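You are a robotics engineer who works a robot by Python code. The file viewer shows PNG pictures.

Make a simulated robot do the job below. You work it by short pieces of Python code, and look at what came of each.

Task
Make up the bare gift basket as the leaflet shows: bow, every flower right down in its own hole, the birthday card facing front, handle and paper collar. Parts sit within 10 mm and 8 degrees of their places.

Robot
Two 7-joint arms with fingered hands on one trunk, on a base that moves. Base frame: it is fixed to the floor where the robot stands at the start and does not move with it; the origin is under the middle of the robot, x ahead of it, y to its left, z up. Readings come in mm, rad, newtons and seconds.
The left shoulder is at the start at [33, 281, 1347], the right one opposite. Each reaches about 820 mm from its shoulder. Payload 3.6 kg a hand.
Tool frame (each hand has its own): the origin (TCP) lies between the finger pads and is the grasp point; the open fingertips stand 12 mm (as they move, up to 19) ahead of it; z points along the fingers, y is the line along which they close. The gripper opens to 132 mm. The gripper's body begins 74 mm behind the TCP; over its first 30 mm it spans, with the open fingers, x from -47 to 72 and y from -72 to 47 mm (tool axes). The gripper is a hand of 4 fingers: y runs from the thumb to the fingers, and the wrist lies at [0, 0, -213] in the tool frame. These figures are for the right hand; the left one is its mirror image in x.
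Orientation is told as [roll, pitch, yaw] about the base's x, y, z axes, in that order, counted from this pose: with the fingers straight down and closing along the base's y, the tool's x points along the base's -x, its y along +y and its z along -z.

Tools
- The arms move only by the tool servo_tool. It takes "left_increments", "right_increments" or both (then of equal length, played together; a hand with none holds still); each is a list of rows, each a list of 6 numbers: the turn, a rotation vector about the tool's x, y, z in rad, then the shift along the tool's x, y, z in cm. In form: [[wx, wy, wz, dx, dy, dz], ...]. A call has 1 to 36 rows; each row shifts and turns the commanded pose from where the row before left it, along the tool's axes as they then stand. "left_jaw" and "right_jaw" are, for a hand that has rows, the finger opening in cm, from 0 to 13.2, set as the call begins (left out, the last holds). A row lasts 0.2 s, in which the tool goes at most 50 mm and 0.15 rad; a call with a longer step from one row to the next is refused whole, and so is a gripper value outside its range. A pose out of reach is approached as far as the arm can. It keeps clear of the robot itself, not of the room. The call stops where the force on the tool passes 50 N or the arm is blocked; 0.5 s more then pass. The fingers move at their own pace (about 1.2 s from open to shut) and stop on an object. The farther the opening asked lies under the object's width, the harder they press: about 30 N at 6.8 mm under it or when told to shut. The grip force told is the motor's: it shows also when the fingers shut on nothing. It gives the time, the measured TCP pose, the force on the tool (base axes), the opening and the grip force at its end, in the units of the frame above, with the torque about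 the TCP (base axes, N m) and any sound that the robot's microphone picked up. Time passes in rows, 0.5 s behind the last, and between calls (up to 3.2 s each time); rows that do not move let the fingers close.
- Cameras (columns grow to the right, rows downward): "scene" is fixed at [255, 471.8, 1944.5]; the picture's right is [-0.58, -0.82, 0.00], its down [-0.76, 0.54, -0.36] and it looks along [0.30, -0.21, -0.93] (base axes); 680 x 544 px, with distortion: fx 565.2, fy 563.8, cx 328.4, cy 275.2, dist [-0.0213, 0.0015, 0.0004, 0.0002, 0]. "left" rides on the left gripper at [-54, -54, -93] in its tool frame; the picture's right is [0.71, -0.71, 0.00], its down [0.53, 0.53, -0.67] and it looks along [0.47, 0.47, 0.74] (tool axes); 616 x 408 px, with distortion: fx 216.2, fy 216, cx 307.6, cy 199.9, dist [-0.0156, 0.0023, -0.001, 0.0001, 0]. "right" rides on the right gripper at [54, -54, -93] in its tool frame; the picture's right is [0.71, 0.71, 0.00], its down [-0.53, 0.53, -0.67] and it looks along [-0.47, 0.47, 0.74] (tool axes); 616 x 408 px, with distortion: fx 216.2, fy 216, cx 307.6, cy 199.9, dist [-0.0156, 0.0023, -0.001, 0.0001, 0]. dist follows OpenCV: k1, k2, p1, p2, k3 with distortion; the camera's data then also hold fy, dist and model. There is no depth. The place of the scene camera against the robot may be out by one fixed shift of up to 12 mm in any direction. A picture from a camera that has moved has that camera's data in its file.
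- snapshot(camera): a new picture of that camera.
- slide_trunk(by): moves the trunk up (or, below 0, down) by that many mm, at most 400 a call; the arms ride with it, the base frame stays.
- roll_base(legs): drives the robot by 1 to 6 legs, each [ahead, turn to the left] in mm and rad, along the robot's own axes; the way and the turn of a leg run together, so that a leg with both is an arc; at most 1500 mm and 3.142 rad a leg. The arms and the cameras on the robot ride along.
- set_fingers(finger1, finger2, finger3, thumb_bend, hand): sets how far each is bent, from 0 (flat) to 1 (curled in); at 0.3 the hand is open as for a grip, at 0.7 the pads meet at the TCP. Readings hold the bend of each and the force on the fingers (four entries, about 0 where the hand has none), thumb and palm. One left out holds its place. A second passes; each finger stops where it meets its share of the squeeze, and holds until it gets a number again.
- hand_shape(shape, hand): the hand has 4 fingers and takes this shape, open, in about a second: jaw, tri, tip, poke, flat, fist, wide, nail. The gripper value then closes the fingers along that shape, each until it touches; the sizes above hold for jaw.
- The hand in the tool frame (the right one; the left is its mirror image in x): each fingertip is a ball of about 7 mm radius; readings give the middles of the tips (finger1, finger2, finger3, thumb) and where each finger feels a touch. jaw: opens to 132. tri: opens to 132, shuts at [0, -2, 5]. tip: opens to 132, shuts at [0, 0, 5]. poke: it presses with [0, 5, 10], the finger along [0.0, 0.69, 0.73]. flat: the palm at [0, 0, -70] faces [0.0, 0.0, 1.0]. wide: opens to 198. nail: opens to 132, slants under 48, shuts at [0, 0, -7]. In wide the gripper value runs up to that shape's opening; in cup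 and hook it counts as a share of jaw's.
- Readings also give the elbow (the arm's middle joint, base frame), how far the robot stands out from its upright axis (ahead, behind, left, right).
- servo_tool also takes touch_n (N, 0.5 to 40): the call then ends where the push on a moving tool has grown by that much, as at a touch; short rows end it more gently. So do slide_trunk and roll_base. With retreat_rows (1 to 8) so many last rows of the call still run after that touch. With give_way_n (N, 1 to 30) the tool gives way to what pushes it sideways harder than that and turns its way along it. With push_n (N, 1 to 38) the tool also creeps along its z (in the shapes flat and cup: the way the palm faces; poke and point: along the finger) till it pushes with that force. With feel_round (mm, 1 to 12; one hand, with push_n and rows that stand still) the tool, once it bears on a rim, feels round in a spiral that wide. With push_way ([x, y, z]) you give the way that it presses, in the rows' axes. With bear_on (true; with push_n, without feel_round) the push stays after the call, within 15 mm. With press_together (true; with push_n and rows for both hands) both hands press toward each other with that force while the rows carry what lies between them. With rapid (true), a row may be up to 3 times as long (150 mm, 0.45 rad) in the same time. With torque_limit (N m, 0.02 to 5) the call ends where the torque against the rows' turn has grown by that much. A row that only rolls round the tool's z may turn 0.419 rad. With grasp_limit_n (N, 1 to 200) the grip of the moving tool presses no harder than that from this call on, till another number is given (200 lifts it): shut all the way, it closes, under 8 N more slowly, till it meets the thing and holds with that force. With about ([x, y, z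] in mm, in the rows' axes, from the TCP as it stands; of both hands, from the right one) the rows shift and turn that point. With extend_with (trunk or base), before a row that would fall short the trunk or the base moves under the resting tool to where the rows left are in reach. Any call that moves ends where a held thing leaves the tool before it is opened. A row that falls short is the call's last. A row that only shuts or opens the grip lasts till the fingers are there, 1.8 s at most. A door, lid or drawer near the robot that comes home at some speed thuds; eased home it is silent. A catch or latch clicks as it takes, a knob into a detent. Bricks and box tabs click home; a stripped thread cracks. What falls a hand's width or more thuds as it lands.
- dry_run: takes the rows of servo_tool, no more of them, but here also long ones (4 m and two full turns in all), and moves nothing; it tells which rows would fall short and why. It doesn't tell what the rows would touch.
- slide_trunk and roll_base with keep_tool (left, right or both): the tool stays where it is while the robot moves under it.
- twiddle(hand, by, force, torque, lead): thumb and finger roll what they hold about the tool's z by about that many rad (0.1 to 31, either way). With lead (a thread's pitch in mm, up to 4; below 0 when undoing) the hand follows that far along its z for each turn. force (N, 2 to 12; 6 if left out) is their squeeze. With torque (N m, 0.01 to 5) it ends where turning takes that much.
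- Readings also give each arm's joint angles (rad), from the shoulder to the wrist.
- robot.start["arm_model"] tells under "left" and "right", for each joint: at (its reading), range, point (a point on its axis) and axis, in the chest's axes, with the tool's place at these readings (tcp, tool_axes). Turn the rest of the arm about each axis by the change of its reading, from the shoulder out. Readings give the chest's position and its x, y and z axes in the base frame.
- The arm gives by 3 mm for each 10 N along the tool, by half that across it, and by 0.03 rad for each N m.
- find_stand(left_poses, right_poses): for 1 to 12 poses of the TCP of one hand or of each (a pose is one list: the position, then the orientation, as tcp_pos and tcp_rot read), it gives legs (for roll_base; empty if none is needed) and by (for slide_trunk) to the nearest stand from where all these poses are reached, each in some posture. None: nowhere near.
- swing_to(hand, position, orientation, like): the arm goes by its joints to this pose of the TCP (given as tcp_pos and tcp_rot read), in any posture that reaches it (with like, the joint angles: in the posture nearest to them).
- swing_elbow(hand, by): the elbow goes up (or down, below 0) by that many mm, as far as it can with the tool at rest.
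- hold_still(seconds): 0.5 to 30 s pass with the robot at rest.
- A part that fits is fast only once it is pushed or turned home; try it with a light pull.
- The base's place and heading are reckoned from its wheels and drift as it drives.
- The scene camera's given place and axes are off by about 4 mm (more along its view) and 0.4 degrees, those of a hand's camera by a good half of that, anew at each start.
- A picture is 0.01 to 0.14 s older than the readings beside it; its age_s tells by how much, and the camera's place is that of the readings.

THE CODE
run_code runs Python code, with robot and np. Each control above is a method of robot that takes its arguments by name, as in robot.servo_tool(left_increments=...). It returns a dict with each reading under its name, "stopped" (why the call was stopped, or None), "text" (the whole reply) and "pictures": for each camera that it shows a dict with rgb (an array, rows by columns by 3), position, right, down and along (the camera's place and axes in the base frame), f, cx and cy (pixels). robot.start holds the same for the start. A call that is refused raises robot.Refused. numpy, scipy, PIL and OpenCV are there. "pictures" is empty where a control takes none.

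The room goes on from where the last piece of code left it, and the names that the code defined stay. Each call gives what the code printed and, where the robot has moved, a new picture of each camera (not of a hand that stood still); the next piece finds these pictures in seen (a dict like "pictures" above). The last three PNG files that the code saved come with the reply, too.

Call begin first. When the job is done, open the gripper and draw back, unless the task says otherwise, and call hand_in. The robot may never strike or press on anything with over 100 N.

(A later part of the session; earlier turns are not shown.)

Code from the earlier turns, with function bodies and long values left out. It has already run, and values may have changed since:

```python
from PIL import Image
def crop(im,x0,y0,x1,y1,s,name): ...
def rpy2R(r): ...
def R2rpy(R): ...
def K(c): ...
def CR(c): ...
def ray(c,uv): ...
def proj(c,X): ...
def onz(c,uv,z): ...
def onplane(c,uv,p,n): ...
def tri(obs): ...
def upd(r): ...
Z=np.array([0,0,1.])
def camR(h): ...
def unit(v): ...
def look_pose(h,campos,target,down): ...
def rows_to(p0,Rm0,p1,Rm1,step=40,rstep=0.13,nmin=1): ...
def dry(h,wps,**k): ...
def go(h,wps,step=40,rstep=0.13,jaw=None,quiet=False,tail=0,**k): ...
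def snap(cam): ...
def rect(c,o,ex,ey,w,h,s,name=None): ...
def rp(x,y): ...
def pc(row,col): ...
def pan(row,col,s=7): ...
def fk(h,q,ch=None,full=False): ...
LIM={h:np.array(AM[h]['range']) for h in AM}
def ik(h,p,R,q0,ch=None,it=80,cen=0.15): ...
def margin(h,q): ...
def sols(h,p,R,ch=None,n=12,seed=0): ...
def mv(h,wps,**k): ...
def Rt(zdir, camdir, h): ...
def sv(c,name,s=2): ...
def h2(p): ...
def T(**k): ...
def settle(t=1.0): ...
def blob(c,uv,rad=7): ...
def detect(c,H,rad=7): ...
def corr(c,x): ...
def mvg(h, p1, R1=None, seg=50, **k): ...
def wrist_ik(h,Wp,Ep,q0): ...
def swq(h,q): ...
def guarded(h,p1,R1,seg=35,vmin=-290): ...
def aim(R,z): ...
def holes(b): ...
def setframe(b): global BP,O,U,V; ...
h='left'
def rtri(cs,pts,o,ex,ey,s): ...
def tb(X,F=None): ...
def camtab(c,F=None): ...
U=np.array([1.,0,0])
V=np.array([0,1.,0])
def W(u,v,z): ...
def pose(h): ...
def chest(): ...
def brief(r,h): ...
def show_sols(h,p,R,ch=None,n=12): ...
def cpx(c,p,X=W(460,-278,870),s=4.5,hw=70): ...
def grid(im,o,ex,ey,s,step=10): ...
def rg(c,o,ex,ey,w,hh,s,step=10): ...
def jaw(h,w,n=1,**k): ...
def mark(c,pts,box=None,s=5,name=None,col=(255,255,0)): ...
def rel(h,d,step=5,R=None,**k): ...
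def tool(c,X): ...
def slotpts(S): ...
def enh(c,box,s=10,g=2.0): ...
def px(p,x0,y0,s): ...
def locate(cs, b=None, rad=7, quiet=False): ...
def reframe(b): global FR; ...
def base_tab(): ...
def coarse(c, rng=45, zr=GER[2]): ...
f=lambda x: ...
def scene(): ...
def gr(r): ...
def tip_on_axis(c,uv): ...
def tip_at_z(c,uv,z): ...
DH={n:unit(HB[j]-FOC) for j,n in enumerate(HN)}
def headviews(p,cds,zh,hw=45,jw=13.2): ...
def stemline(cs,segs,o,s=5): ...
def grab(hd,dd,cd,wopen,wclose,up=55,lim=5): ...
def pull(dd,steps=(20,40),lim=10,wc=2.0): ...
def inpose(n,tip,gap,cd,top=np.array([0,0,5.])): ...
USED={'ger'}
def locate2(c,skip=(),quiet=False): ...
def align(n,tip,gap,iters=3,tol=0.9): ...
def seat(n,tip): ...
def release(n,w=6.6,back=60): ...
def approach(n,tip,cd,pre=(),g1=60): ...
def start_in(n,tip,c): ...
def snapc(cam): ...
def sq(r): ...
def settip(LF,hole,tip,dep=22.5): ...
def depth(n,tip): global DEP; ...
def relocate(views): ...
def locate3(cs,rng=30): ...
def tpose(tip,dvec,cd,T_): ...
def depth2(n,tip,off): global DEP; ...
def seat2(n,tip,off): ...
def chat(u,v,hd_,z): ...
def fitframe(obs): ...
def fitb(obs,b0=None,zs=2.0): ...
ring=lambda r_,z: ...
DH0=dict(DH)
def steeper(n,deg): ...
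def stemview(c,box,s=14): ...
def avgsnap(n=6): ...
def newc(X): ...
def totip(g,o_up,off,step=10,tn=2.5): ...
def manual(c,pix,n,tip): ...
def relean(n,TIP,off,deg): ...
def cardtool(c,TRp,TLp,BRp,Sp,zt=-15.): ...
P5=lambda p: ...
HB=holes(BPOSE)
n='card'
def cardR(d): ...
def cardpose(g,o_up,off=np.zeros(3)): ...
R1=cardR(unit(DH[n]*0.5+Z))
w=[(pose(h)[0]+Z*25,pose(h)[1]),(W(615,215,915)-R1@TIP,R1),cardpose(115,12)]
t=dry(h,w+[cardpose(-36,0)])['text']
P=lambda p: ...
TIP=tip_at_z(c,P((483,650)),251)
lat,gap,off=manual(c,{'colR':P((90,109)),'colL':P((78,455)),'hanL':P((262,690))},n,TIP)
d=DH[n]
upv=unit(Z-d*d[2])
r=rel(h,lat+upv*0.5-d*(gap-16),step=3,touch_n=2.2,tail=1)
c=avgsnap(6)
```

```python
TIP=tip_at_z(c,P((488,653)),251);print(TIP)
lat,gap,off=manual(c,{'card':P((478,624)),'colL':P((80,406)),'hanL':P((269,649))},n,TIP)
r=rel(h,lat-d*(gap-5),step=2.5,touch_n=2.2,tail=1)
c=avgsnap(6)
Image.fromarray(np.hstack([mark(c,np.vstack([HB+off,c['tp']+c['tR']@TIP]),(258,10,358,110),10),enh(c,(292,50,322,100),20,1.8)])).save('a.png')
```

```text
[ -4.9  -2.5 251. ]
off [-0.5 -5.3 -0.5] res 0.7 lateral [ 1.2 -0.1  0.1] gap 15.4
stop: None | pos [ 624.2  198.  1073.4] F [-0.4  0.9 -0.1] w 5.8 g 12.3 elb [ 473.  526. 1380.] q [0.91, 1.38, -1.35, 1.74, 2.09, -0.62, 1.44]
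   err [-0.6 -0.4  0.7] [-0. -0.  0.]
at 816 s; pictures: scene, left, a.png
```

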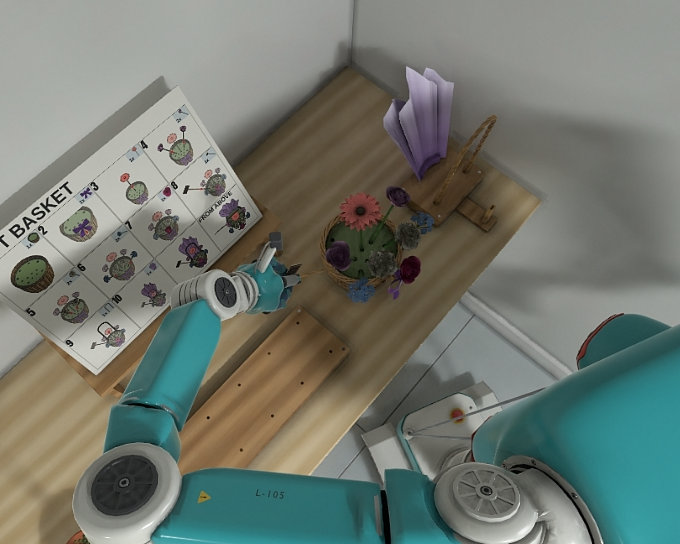

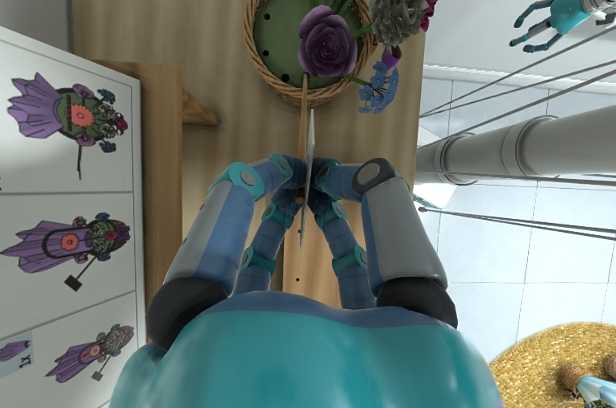

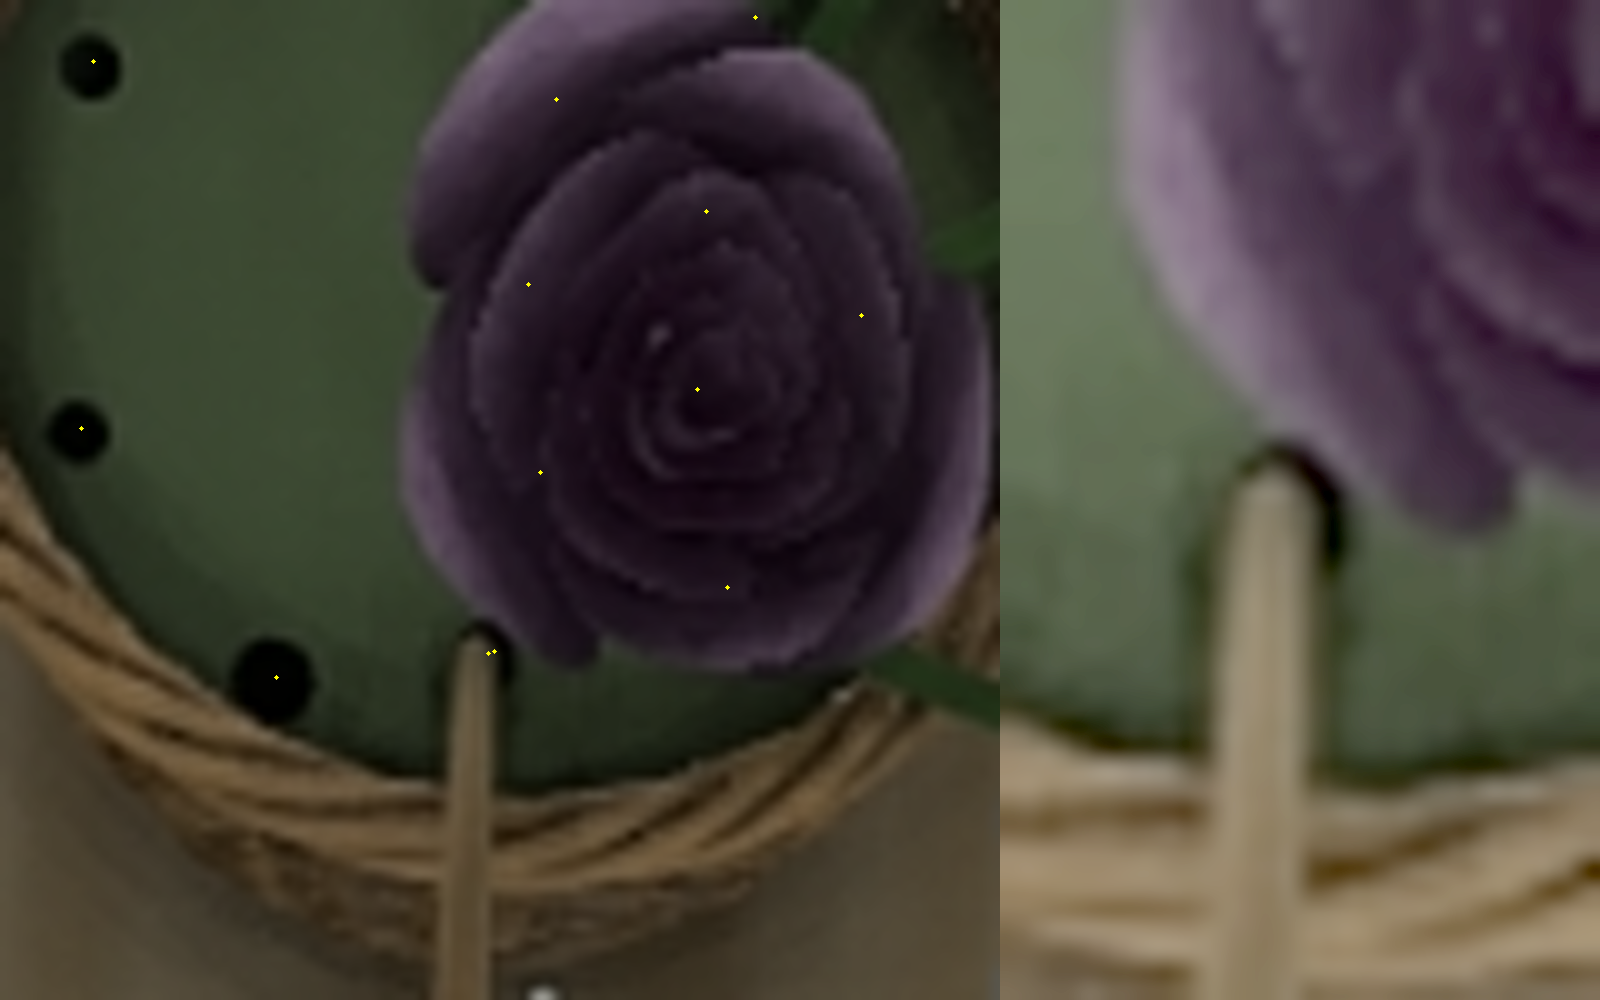

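```python
TIP=tip_at_z(c,P((480,650)),251);print(TIP)
lat,gap,off=manual(c,{'card':P((486,655)),'hanL':P((273,682))},n,TIP)
r=rel(h,lat,step=2,quiet=True)
r=rel(h,-d*(gap+16),step=2,touch_n=2.2);depth2(n,TIP,off);gr(r)
c=avgsnap(4)
Image.fromarray(np.hstack([mark(c,np.vstack([HB+off,c['tp']+c['tR']@TIP]),(258,10,358,110),10),enh(c,(292,50,322,100),20,1.8)])).save('a.png')
```

```text
[ -5.9  -1.9 251. ]
off [ 0.2 -4.6 -0.2] res 0.6 lateral [-1.3  1.2 -0.9] gap 3.8
stop: None | pos [ 621.8  187.4 1056.4] F [ 0.   0.7 -0.1] w 5.5 g 12.2 elb [ 480.  518. 1370.] q [0.9, 1.33, -1.37, 1.72, 2.06, -0.59, 1.45]
   err [-0.6  0.7  1. ] [-0.1  0.1 -0. ]
  depth 15.4 lat [-1.9  0.3 -0.2]
 w 5.5 tips [[-7.2, 0.1, 3.6], [0.1, 7.7, 5.5], [6.4, -0.6, 5.5], [0.3, -8.5, 4.6]] 
 F [15.7, 15.9, 11.6, 0.1, 6.6, 0.1] touch [[-4.3, 1.6, 3.4], [-0.9, 4.4, 5.2], [2.6, 0.5, 5.7], [-0.9, -5.1, 4.2]]
at 819 s; pictures: scene, left, a.png
```

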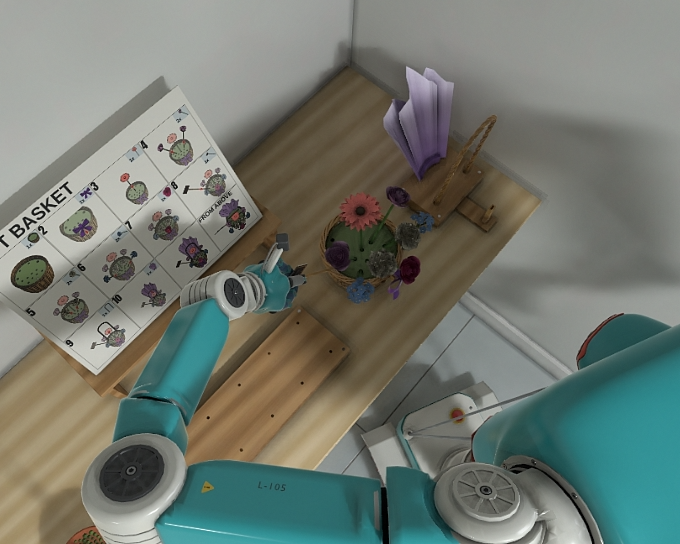

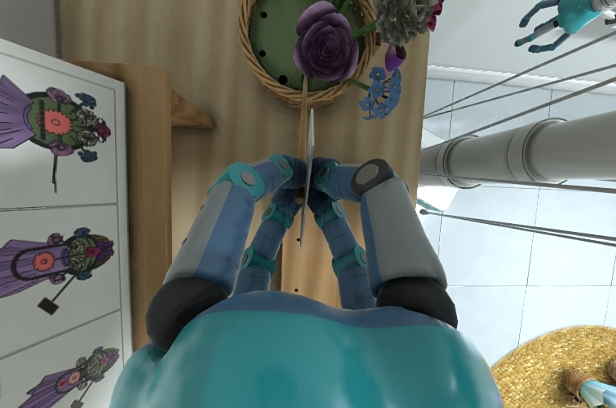

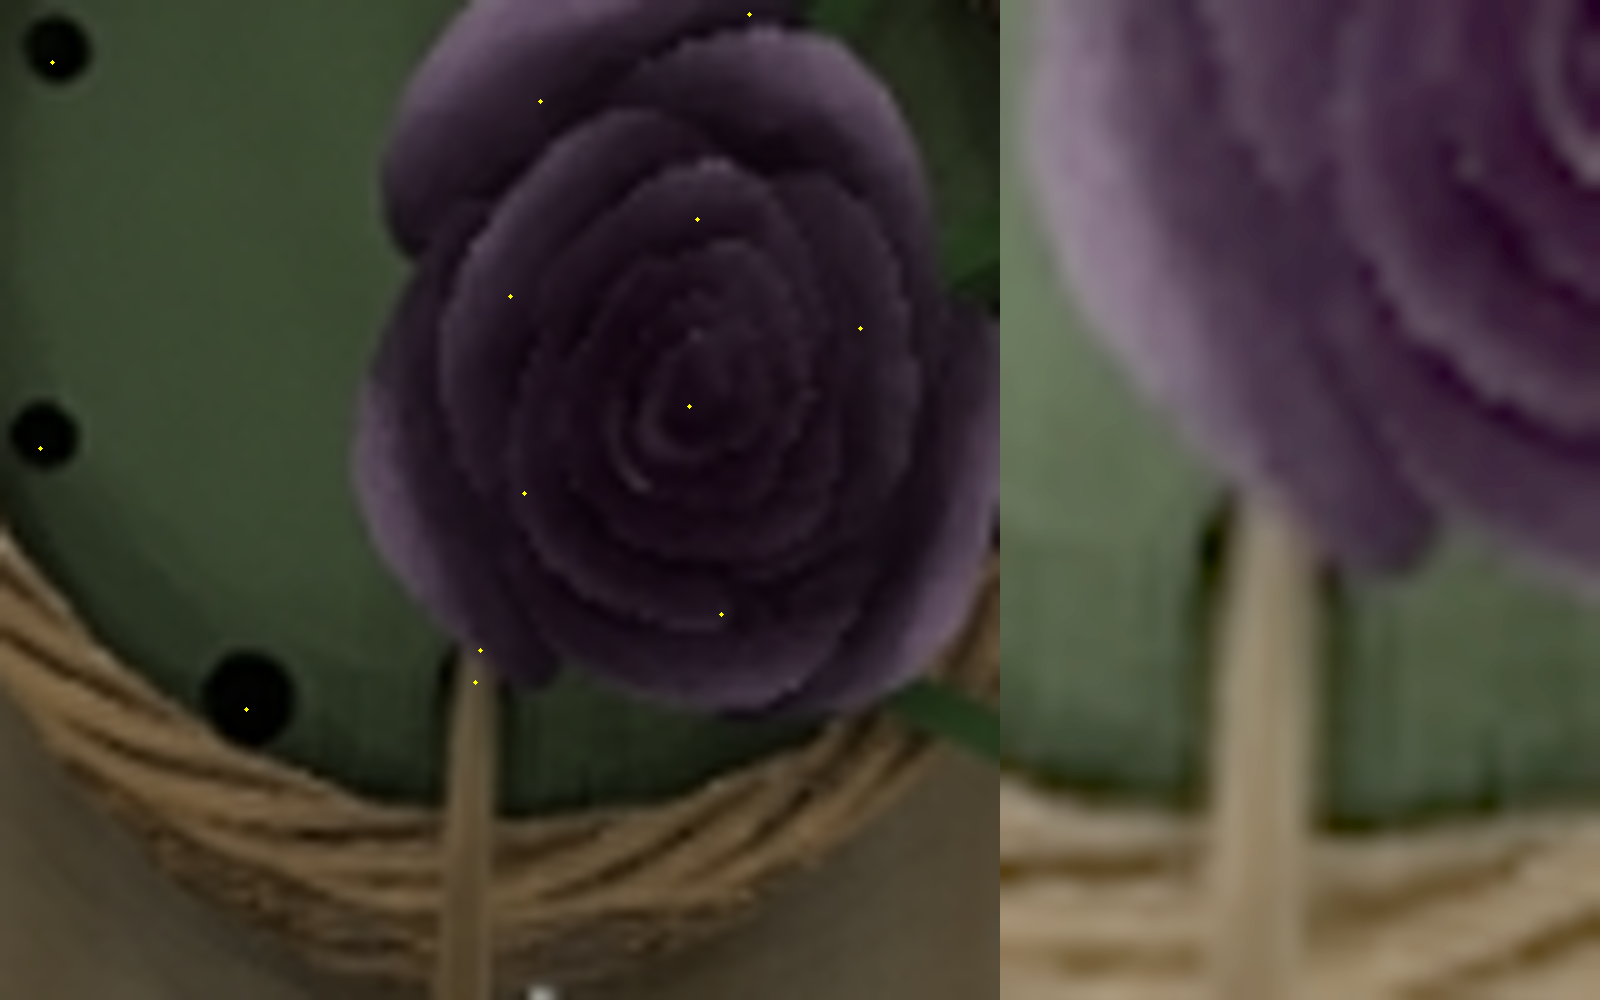

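```python
r=relean(n,TIP,off,0.3);d=DH[n];depth2(n,TIP,off)
r=rel(h,-d*30,step=2,touch_n=3.0);depth2(n,TIP,off);gr(r)
c=avgsnap(4)
Image.fromarray(enh(c,(248,40,368,280),5,1.2)).save('b.png')
```

```text
stop: None | pos [ 622.6  194.4 1050.6] F [-0.3  0.4  0.6] w 5.6 g 12.3 elb [ 471.  526. 1361.] q [0.83, 1.34, -1.32, 1.7, 2.13, -0.58, 1.35]
   err [ 0.4  0.  -0. ] [0.1 0.  0. ]
  depth 15.4 lat [-1.5  0.5 -0.4]
stop: stopped in row 15 (left hand): the force on the tool changed by as much as was asked; the commanded pose now lies on the row's line, as far along as the tool got | pos [ 622.2  177.6 1030. ] F [1.2 1.3 1.6] w 6.2 g 15.0 elb [ 482.  510. 1350.] q [0.85, 1.26, -1.37, 1.64, 2.12, -0.55, 1.35]
   err [0.7 2.8 2.1] [0. 0. 0.]
  depth 42.0 lat [-1.   1.1 -0.9]
 w 6.2 tips [[-7.2, 0.1, 3.6], [0.1, 7.7, 5.5], [6.1, 0.1, 4.1], [0.3, -8.5, 4.6]] 
 F [17.5, 17.5, 13.2, 0.0, 9.1, 0.0] touch [[-4.7, 0.8, 3.6], [-1.5, 4.9, 4.3], [3.0, 1.4, 3.6], [-1.0, -4.1, 3.8]]
at 825 s; pictures: scene, left, b.png
```

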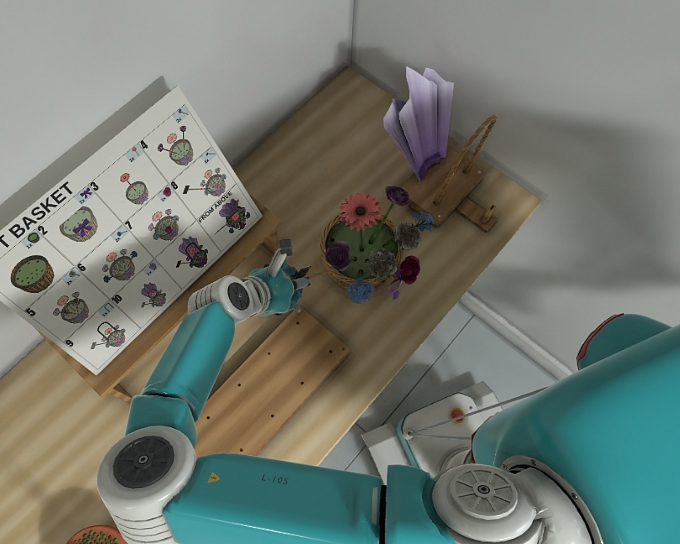

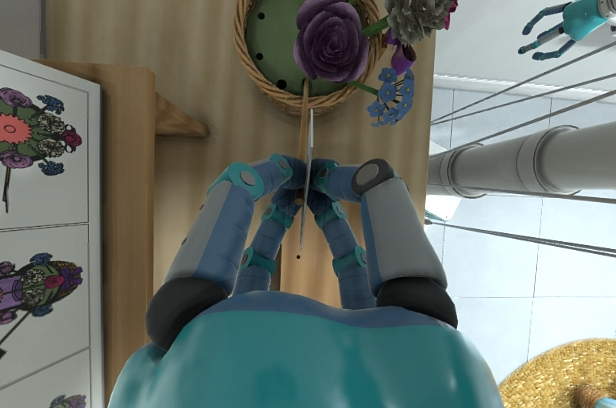

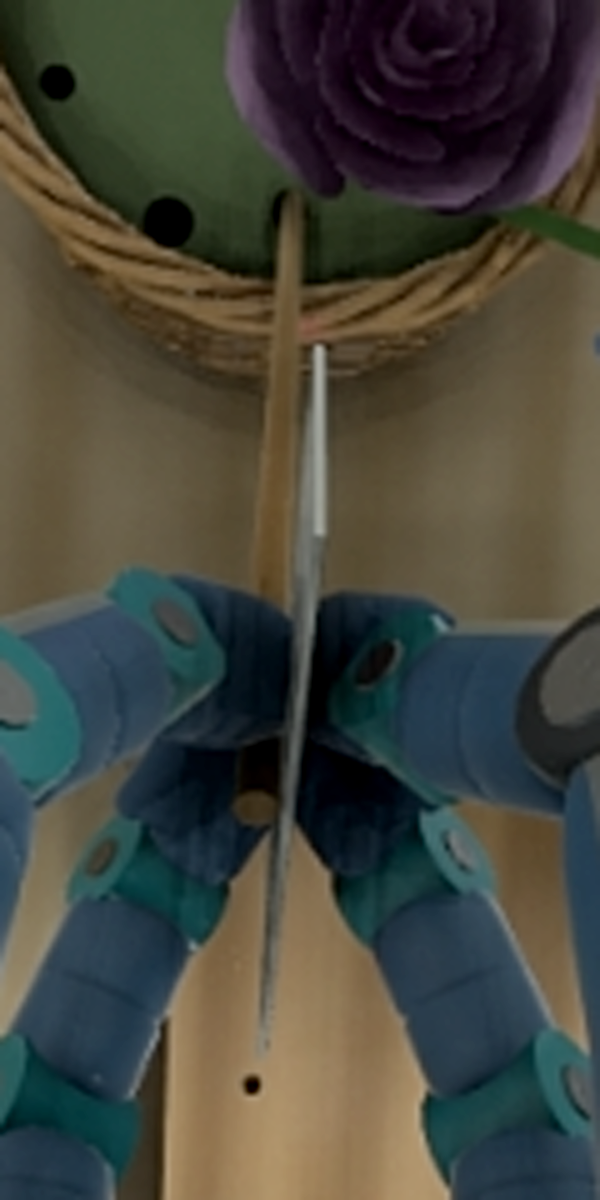

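```python
P5b=lambda p: px(p,248,40,5)
crT2,ST2=cardtool(c,P5b((320,533)),P5b((262,1062)),P5b((319,346)),P5b((253,808)))
a=c['tR']@unit(TIP-ST2);b=c['tR']@crT2;nn=unit(np.cross(a,b));nn*=np.sign(nn@-U);print('normal',nn.round(3).tolist(),'axis',(-a).round(3).tolist())
r=rel(h,d*0.8,quiet=True)
r=relean(n,TIP,off,-1.0)
```

```text
[-23.7 -26.5 -15. ] [ 22.3  28.4 -15. ] [-24.4 -27.7  22.8] [-3.2  3.3 -8. ] w 71.62060483148908 az -130.00467983215282
normal [-0.999, 0.031, 0.02] axis [0.035, 0.652, 0.758]
stop: None | pos [ 622.3  179.  1026.1] F [1.6 0.9 2. ] w 6.1 g 12.8 elb [ 475.  512. 1342.] q [0.82, 1.26, -1.34, 1.63, 2.15, -0.55, 1.3]
   err [-0.3 -0.7  0.1] [ 0.1 -0.1 -0. ]
at 826 s; pictures: scene
```

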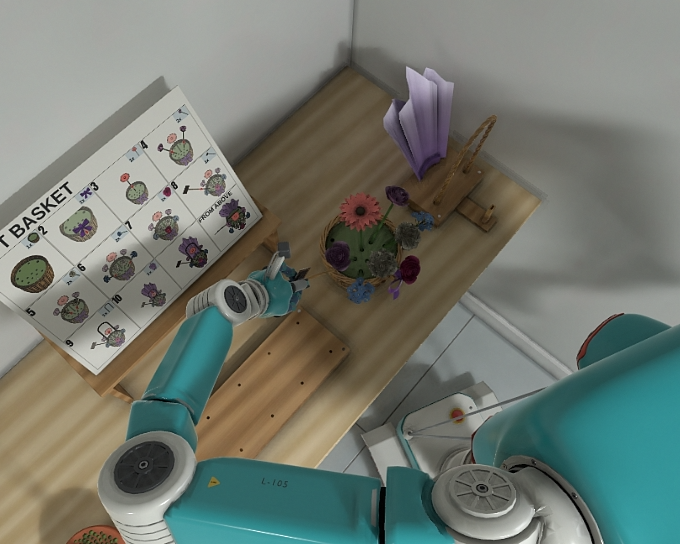

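```python
r=jaw(h,0.0,3,grasp_limit_n=4);brief(r,h);ca=snapc(h)
r=jaw(h,1.8,3);brief(r,h);cb=snapc(h)
r=jaw(h,5.0,3);brief(r,h);settle(1.0);cc_=avgsnap(3)
Image.fromarray(np.hstack([enh(k,(258,40,358,290),4,1.2) for k in (ca,cb,cc_)])).save('a.png')
```

```text
stop: None | pos [ 622.2  179.7 1027.3] F [0.3 0.  2.7] w 6.1 g 4.2 elb [ 475.  512. 1342.] q [0.82, 1.26, -1.34, 1.63, 2.15, -0.55, 1.3]
stop: None | pos [ 622.5  179.7 1026.2] F [0.4 0.6 0.5] w 17.3 g 0.1 elb [ 475.  512. 1342.] q [0.82, 1.26, -1.34, 1.63, 2.15, -0.55, 1.3]
stop: None | pos [ 622.7  179.8 1026.3] F [0.5 0.5 0.2] w 49.5 g 0.0 elb [ 475.  512. 1342.] q [0.82, 1.26, -1.34, 1.63, 2.15, -0.55, 1.3]
at 831 s; pictures: scene, left, a.png
```

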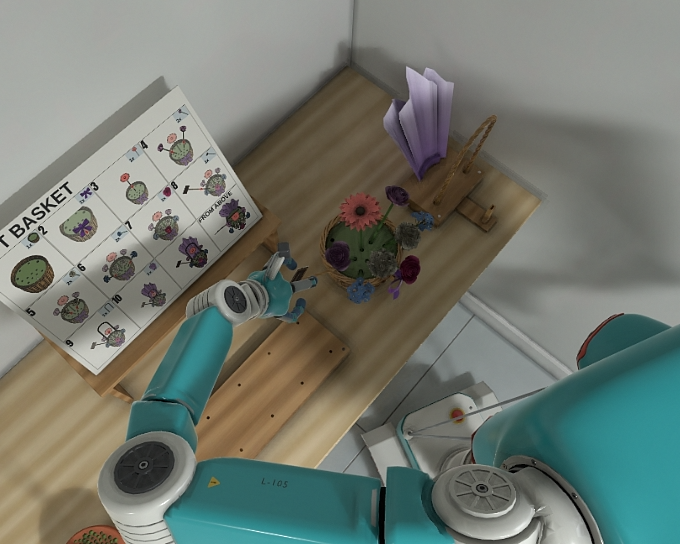

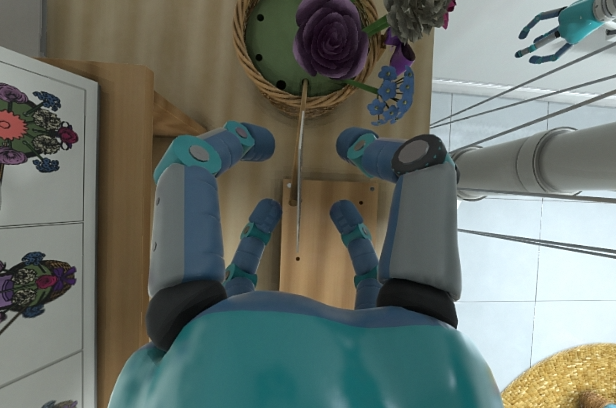

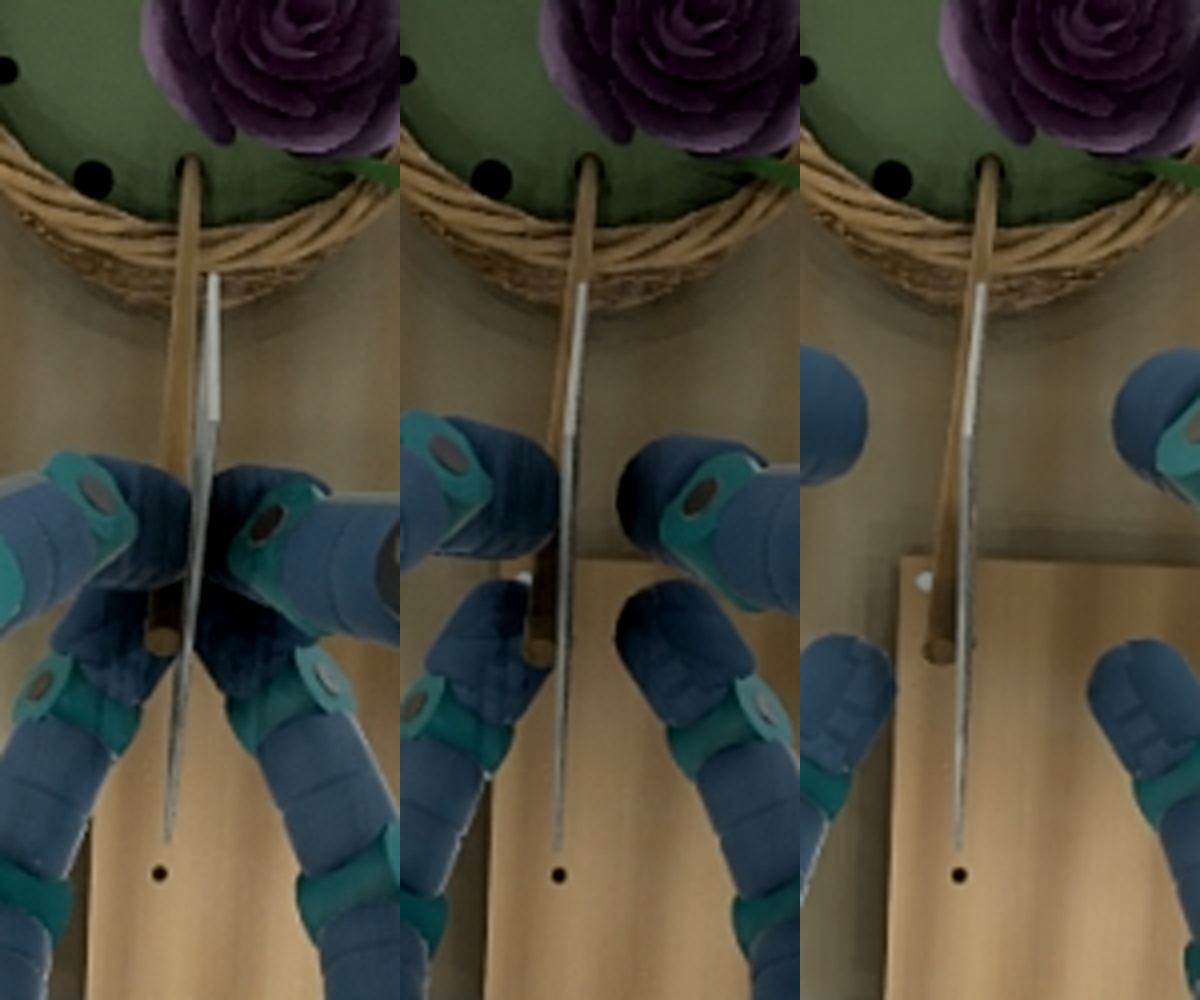

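```python
P4=lambda p: px(p,258,40,4)
c=cc_
crT3,ST3=cardtool(c,P4((166,435)),P4((160,853)),P4((183,284)),P4((139,652)),zt=-16)
mouth=onz(c,P4((190,168)),872.5);top=c['tp']+c['tR']@ST3
a=unit(mouth-top);b=c['tR']@crT3;nn=unit(np.cross(a,b));nn*=np.sign(nn@-U);print('normal',nn.round(3).tolist(),'axis',(-a).round(3).tolist(),mouth,top)
d0=DH0['card'];n1=unit(np.cross(Z,d0));n2=unit(-U+d0*d0[0])
for n_ in (n1,n2): print(n_.round(3).tolist(),np.degrees(np.arccos(n_@nn)))
print(np.degrees(np.arccos(-a@d0)))
```

```text
[-26.9 -22.8 -16. ] [ 21.  29. -16.] [-27.  -24.4  21.8] [-5.2  5.5 -9. ] w 70.46254603397082 az -132.7536341451888
normal [-0.998, 0.004, 0.064] axis [0.05, 0.675, 0.736] [618.3  40.3 872.5] [ 629.1  186.2 1031.4]
[-0.999, 0.052, 0.0] 4.582714265997166
[-0.999, 0.022, 0.026] 2.451922932369529
1.8069705795435793
at 831 s; pictures: none, as the robot has not moved
```

```python
USED.add('card')
r=rel(h,d*70,step=10,touch_n=3,tail=1);ca=avgsnap(2)
r=mv(h,[(W(560,230,1120),Rt(-Z,-V,h)),(W(500,150,1110),Rt(-Z,-U,h))],step=30,jaw=13.2,tail=1);settle(0.7);cb=avgsnap(3)
sv(ca,'a.png');sv(cb,'b.png')
```

```text
stop: None | pos [ 624.4  224.5 1078.8] F [ 0.8 -0.1 -0.3] w 49.5 g 0.2 elb [ 457.  546. 1384.] q [0.79, 1.44, -1.25, 1.73, 2.24, -0.64, 1.25]
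   err [-0.6 -0.9 -0.5] [ 0.1  0.1 -0. ]
stop: None | pos [ 499.6  151.  1109.6] F [-0.7 -0.6 -0.6] w 131.8 g 0.1 elb [ 528.  422. 1421.] q [1.36, 1.12, -1.57, 2.17, 1.43, -1.23, 1.0]
   err [-0.4  1.  -0.4] [-0.4 -0.   0.1]
at 840 s; pictures: scene, left, a.png, b.png
```

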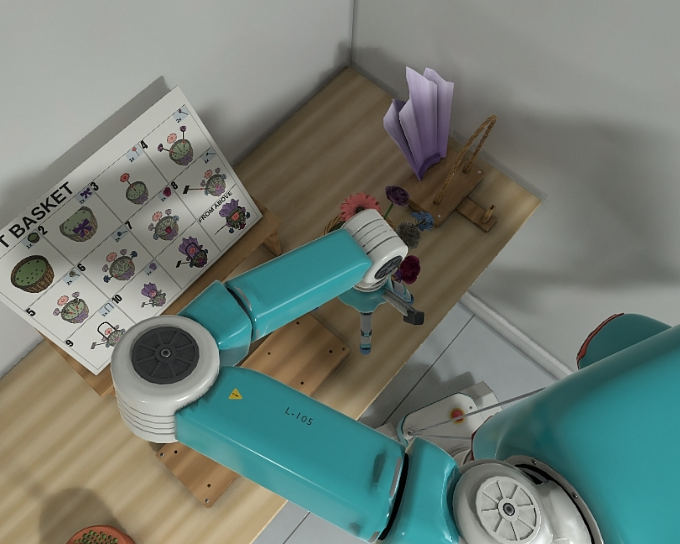

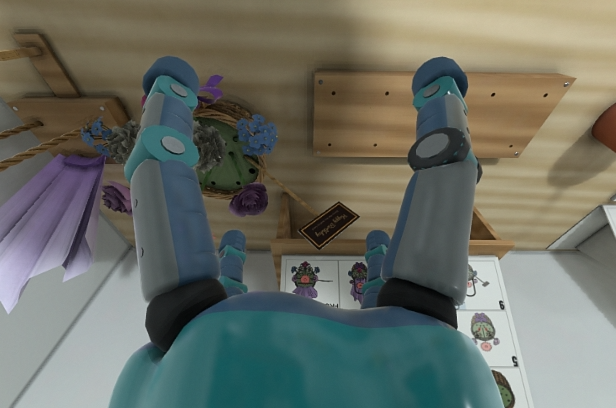

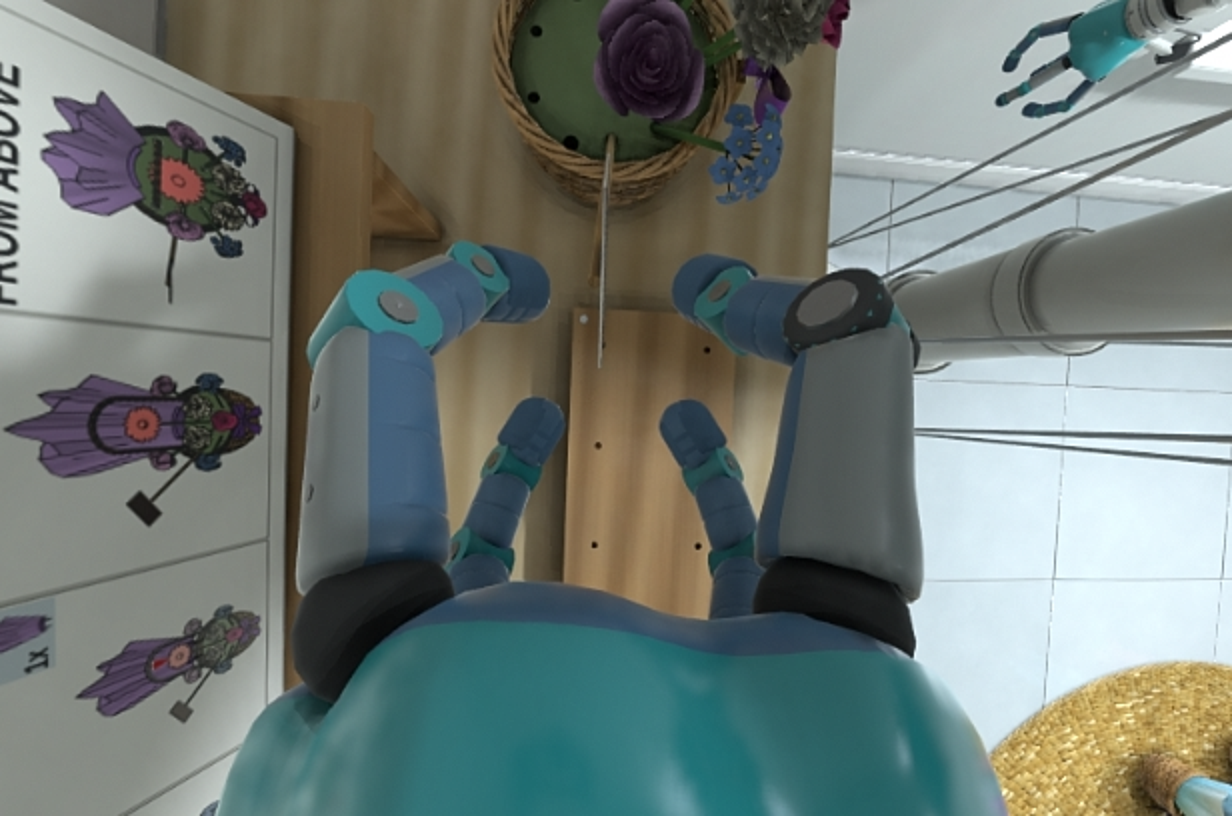

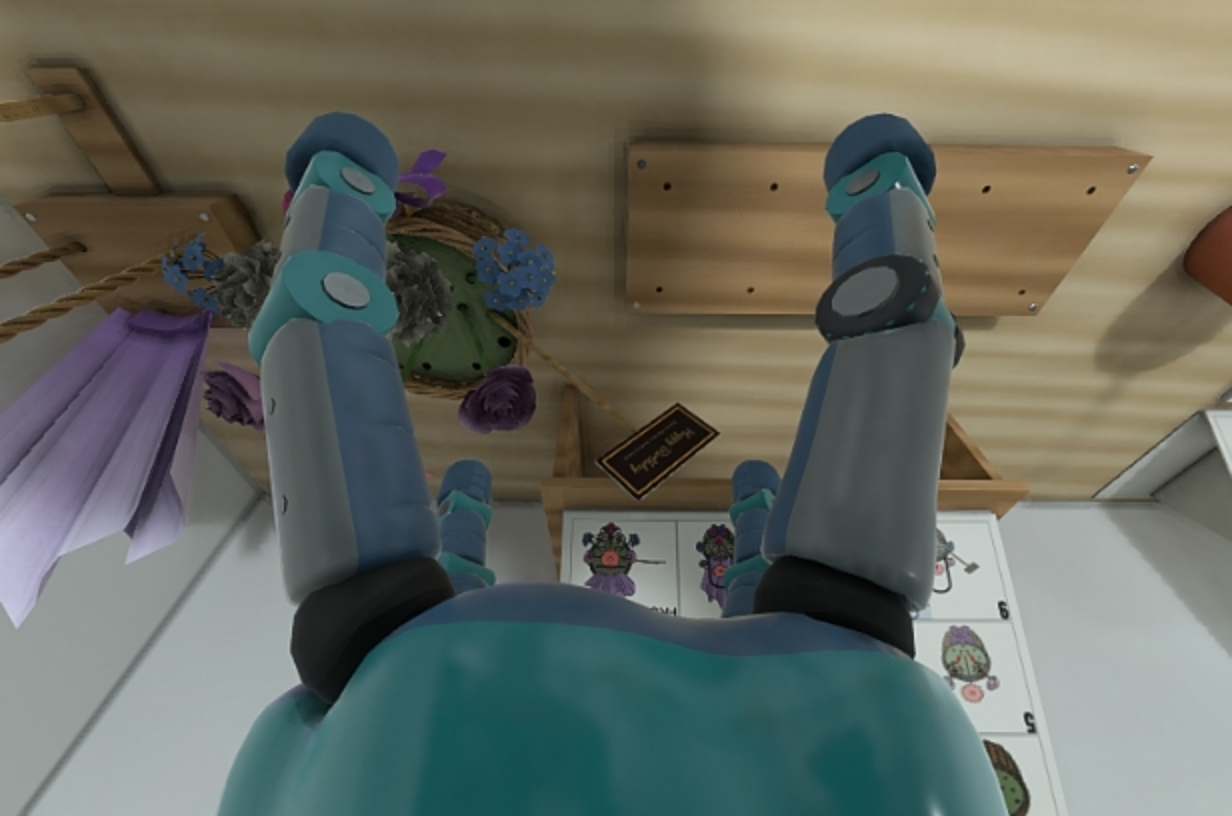

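```python
print(r['text'])
print(base_tab())
sc=scene();crop(sc['rgb'],310,50,560,320,4,'a.png')
```

```text
time_s: 838.9
left_tcp_pos: [454.8, 257.1, 1110.5]
left_tcp_rot: [0.005, -0.005, -2.148]
left_wrist_force: [-0.6, -0.7, -0.6]
left_ft_torque: [-0.03, 0.02, 0.0]
left_width: 131.8
left_grasp_force: 0.1
left_shape: jaw
left_bend: [0.3, 0.3, 0.3, 0.3]
left_finger forces: [0.0, 0.0, 0.0, 0.1, 0.1, 0.1]
left_fingertips: [[-73.1, 0.3, 4.2], [-0.5, 72.2, 4.7], [72.9, 0.2, 4.2], [-0.2, -73.1, 6.0]]
left_joint angles: [1.36, 1.115, -1.569, 2.168, 1.431, -1.227, 1.0]
left_elbow: [426.5, 528.5, 1422.1]
right_tcp_pos: [68.8, -211.5, 626.5]
right_tcp_rot: [0.048, -0.095, -0.72]
right_wrist_force: [0.5, 0.2, 0.2]
right_ft_torque: [0.0, 0.02, 0.0]
right_width: 51.2
right_grasp_force: 0.1
right_shape: jaw
right_bend: [0.55, 0.55, 0.55, 0.54]
right_finger forces: [0.1, 0.1, 0.0, 0.1, 0.0, 0.1]
right_fingertips: [[30.9, 0.1, 5.1], [0.1, 32.0, 5.0], [-32.6, -0.1, 4.4], [0.4, -31.5, 5.6]]
right_joint angles: [-0.255, 0.36, -0.716, 0.967, 0.082, -0.461, -0.447]
right_elbow: [-78.1, -237.1, 1100.4]
left joints allow a turn about the tool's z of: [4.014, -1.92]
trunk travel left (down, up): [-670.0, 6.0]
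robot x, y, heading: [49.4, 113.4, -0.236]
stands out: [438.0, 260.0, 562.0, 446.0]
chest position: [51.9, 115.5, 1392.6]
chest axes: [[0.9727, -0.232, 0.0001], [0.232, 0.9727, -0.0001], [-0.0001, 0.0001, 1.0]]
(array([73.4, 93.6]), np.float64(-25.363821130832523))
at 840 s; pictures: a.png
```

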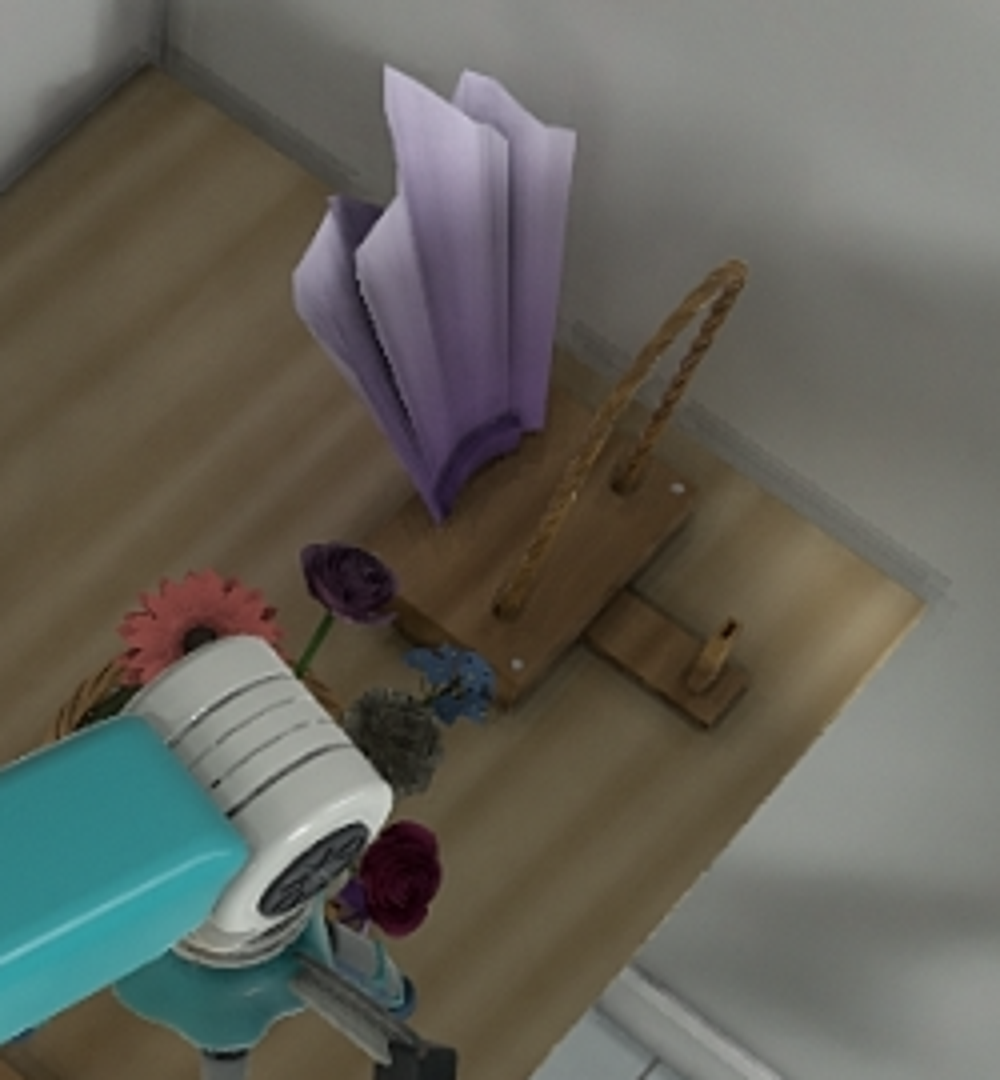

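```python
print(LIM[h])
ch=chat(183,0,-45,1394)
for name,p in (('grip',W(575,-270,1076)),('lifted',W(575,-270,1190)),('over',W(675,-5,1190)),('seat',W(650,-5,1115))):
    for nm,zd,cd in (('down cam+U',-Z,U),('down cam-U',-Z,-U),('tilt30 cam up',unit(U*0.5-Z*0.866),U)):
        print(name,nm);show_sols(h,p,Rt(zd,cd,h),ch,n=10)
```

```text
[[-1.2  3. ]
 [-0.4  2.6]
 [-2.6  2.6]
 [ 0.   2.5]
 [-2.9  2.9]
 [-2.   2. ]
 [-3.   3. ]]
grip down cam+U
   [1.39, 0.53, -1.52, 1.46, 1.5, -1.28, -1.93] m 0.73 elb [ 663.   -7. 1373.]
   [1.11, 0.45, -1.1, 1.46, -1.96, 1.6, 1.14] m 0.40 elb [ 649.   10. 1291.]
   [1.05, 0.42, -1.01, 1.46, 1.1, -1.67, -2.03] m 0.34 elb [ 641.   11. 1274.]
grip down cam-U
   [1.37, 0.53, -1.49, 1.46, 1.48, -1.3, 1.21] m 0.71 elb [ 663.   -6. 1368.]
   [1.42, 0.53, -1.56, 1.46, -1.61, 1.25, -1.93] m 0.76 elb [ 662.  -10. 1381.]
grip tilt30 cam up
   [1.57, 0.33, -1.79, 1.56, 1.21, -1.43, -1.49] m 0.58 elb [ 615.  -65. 1403.]
   [1.56, 0.33, -1.77, 1.56, -1.95, 1.45, 1.64] m 0.56 elb [ 617.  -64. 1399.]
lifted down cam+U
   [1.6, 0.63, -1.47, 1.55, 1.7, -1.4, -1.92] m 0.61 elb [ 669.    0. 1448.]
   [1.45, 0.6, -1.26, 1.55, -1.59, 1.56, 1.23] m 0.45 elb [ 672.    3. 1406.]
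   [1.3, 0.53, -1.03, 1.55, 1.38, -1.74, -1.93] m 0.26 elb [ 666.    1. 1359.]
   [1.77, 0.63, -1.72, 1.55, -1.26, 1.22, 1.18] m 0.79 elb [ 654.   -7. 1495.]
lifted down cam-U
   [1.61, 0.63, -1.48, 1.55, 1.71, -1.39, 1.22] m 0.62 elb [ 668.   -0. 1451.]
   [1.64, 0.63, -1.53, 1.55, -1.4, 1.36, -1.93] m 0.65 elb [ 666.   -1. 1459.]
lifted tilt30 cam up
   [1.84, 0.44, -1.76, 1.68, 1.45, -1.46, -1.54] m 0.54 elb [ 614.  -52. 1498.]
   [1.84, 0.44, -1.76, 1.68, -1.69, 1.46, 1.6] m 0.54 elb [ 614.  -52. 1498.]
over down cam+U
   [1.35, 1.53, -1.42, 2.22, 1.65, -1.32, -2.18] m 0.29 elb [ 695.  275. 1472.]
   [0.88, 1.43, -0.83, 2.21, -1.57, 1.56, 0.97] m 0.31 elb [ 699.  283. 1405.]
   [0.9, 1.44, -0.86, 2.21, 1.58, -1.55, -2.17] m 0.31 elb [ 699.  283. 1409.]
   [-0.88, 2.48, 0.64, 2.08, -1.14, 0.89, 0.77] m 0.09 elb [ 644.  226. 1575.]
   [1.62, 1.53, -1.74, 2.22, -1.46, 1.21, 0.95] m 0.29 elb [ 691.  267. 1501.]
over down cam-U
   [1.34, 1.53, -1.41, 2.22, 1.65, -1.33, 0.96] m 0.29 elb [ 695.  276. 1471.]
   [2.06, -0.37, 2.3, 2.21, -1.61, -1.32, -1.39] m 0.03 elb [ 429. -141. 1472.]
   [1.08, 1.5, -1.09, 2.21, -1.53, 1.44, -2.17] m 0.30 elb [ 698.  281. 1438.]
over tilt30 cam up
seat down cam+U
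   [1.22, 1.43, -1.51, 2.26, 1.43, -1.2, -2.04] m 0.26 elb [ 707.  257. 1437.]
   [0.67, 1.3, -0.82, 2.24, -1.81, 1.54, 1.04] m 0.27 elb [ 695.  281. 1345.]
   [0.73, 1.33, -0.9, 2.25, 1.35, -1.49, -2.09] m 0.27 elb [ 698.  279. 1358.]
   [1.43, 1.42, -1.76, 2.26, -1.7, 1.09, 1.12] m 0.26 elb [ 706.  244. 1464.]
seat down cam-U
   [1.16, 1.43, -1.43, 2.26, 1.42, -1.23, 1.1] m 0.26 elb [ 706.  261. 1429.]
   [0.95, 1.4, -1.18, 2.25, -1.75, 1.34, -2.06] m 0.26 elb [ 704.  271. 1398.]
seat tilt30 cam up
   [0.04, -0.37, 0.05, 2.45, -0.73, -1.89, 2.59] m 0.03 elb [ 346.   80. 1105.]
at 840 s; pictures: none, as the robot has not moved
```

```python
r=mv(h,[(W(500,130,1150),Rt(-Z,V,h)),(W(500,130,1150),Rt(-Z,U+V*0.6,h))],step=30,tail=1)
(bu,bv),hd0=base_tab();tg=np.array([180,0.])-[bu,bv];a1=np.degrees(np.arctan2(tg[1],tg[0]))
legs=[[0,float(np.radians(a1-hd0))],[float(np.linalg.norm(tg)),0],[0,float(np.radians(-45-a1))]];print(legs)
r=upd(robot.roll_base(legs=legs));brief(r,h);print(base_tab())
```

```text
stop: None | pos [ 500.2  130.4 1149.7] F [-0.7  0.5 -0.4] w 131.8 g 0.1 elb [ 530.  406. 1450.] q [1.48, 1.09, -1.56, 2.15, 1.55, -1.27, -1.6]
   err [ 0.2  0.4 -0.3] [ 0.  -0.1 -0.1]
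[[0, -0.27749422221366676], [141.85707270851807, 0], [0, -0.06522175156384258]]
stop: None | pos [ 591.1 -112.8 1150.7] F [-0.5  0.1  0. ] w 131.8 g 0.0 elb [ 718.  130. 1452.] q [1.48, 1.08, -1.56, 2.15, 1.55, -1.27, -1.59]
(array([180.6,   5.8]), np.float64(-45.703822857976746))
at 848 s; pictures: scene, right, left
```

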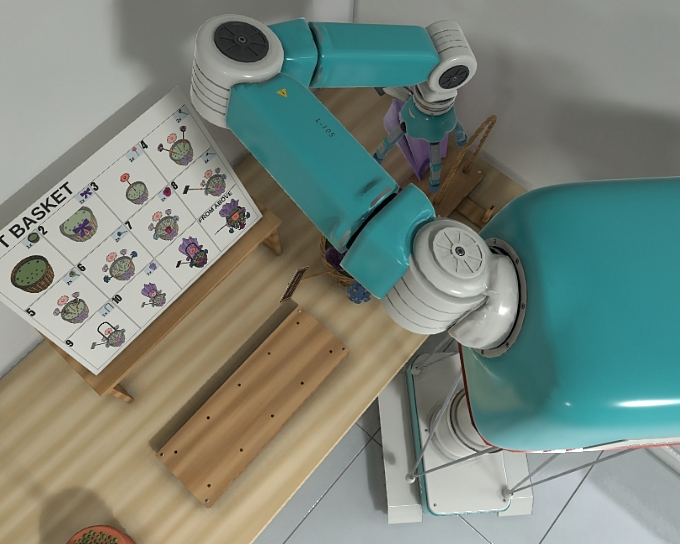

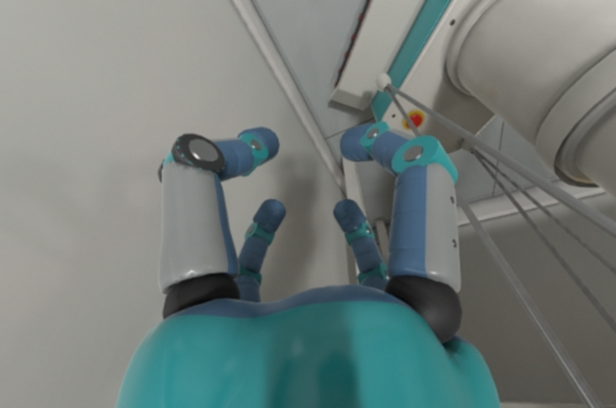

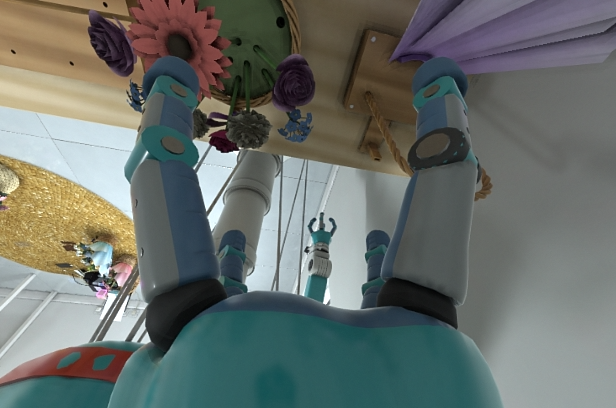

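```python
r=mv(h,[(W(625,-10,1150),Rt(-Z,U,h))],step=25,tail=1);settle(0.7);s1=avgsnap(3)
r=mv(h,[(W(560,-262,1150),Rt(-Z,U,h))],step=30,tail=1);settle(0.7);s2=avgsnap(3)
r=mv(h,[(W(600,-215,1150),Rt(-Z,V,h))],step=30,tail=1);settle(0.7);s3=avgsnap(3)
sv(s1,'a.png');sv(s2,'b.png');sv(s3,'c.png')
```

```text
stop: None | pos [ 627.1  -10.2 1149.1] F [ 0.5 -0.7  0.6] w 131.8 g 0.1 elb [ 707.  251. 1464.] q [1.39, 1.46, -1.58, 2.35, 1.51, -1.22, -1.96]
   err [ 2.1 -0.2 -0.9] [ 0.2  0.1 -0. ]
stop: None | pos [ 557.  -260.1 1151.1] F [-0.2  0.2  0.2] w 131.8 g 0.0 elb [ 668.   -4. 1432.] q [1.55, 0.62, -1.51, 1.62, 1.64, -1.34, -1.84]
   err [-3.   1.9  1.1] [-0.1  0.  -0. ]
stop: None | pos [ 602.1 -215.9 1149.8] F [-0.   0.9  1.7] w 131.8 g 0.1 elb [ 695.   44. 1443.] q [1.54, 0.8, -1.56, 1.74, 1.64, -1.29, -0.34]
   err [ 2.1 -0.9 -0.2] [ 0.   0.  -0.1]
at 857 s; pictures: scene, left, a.png, b.png, c.png
```

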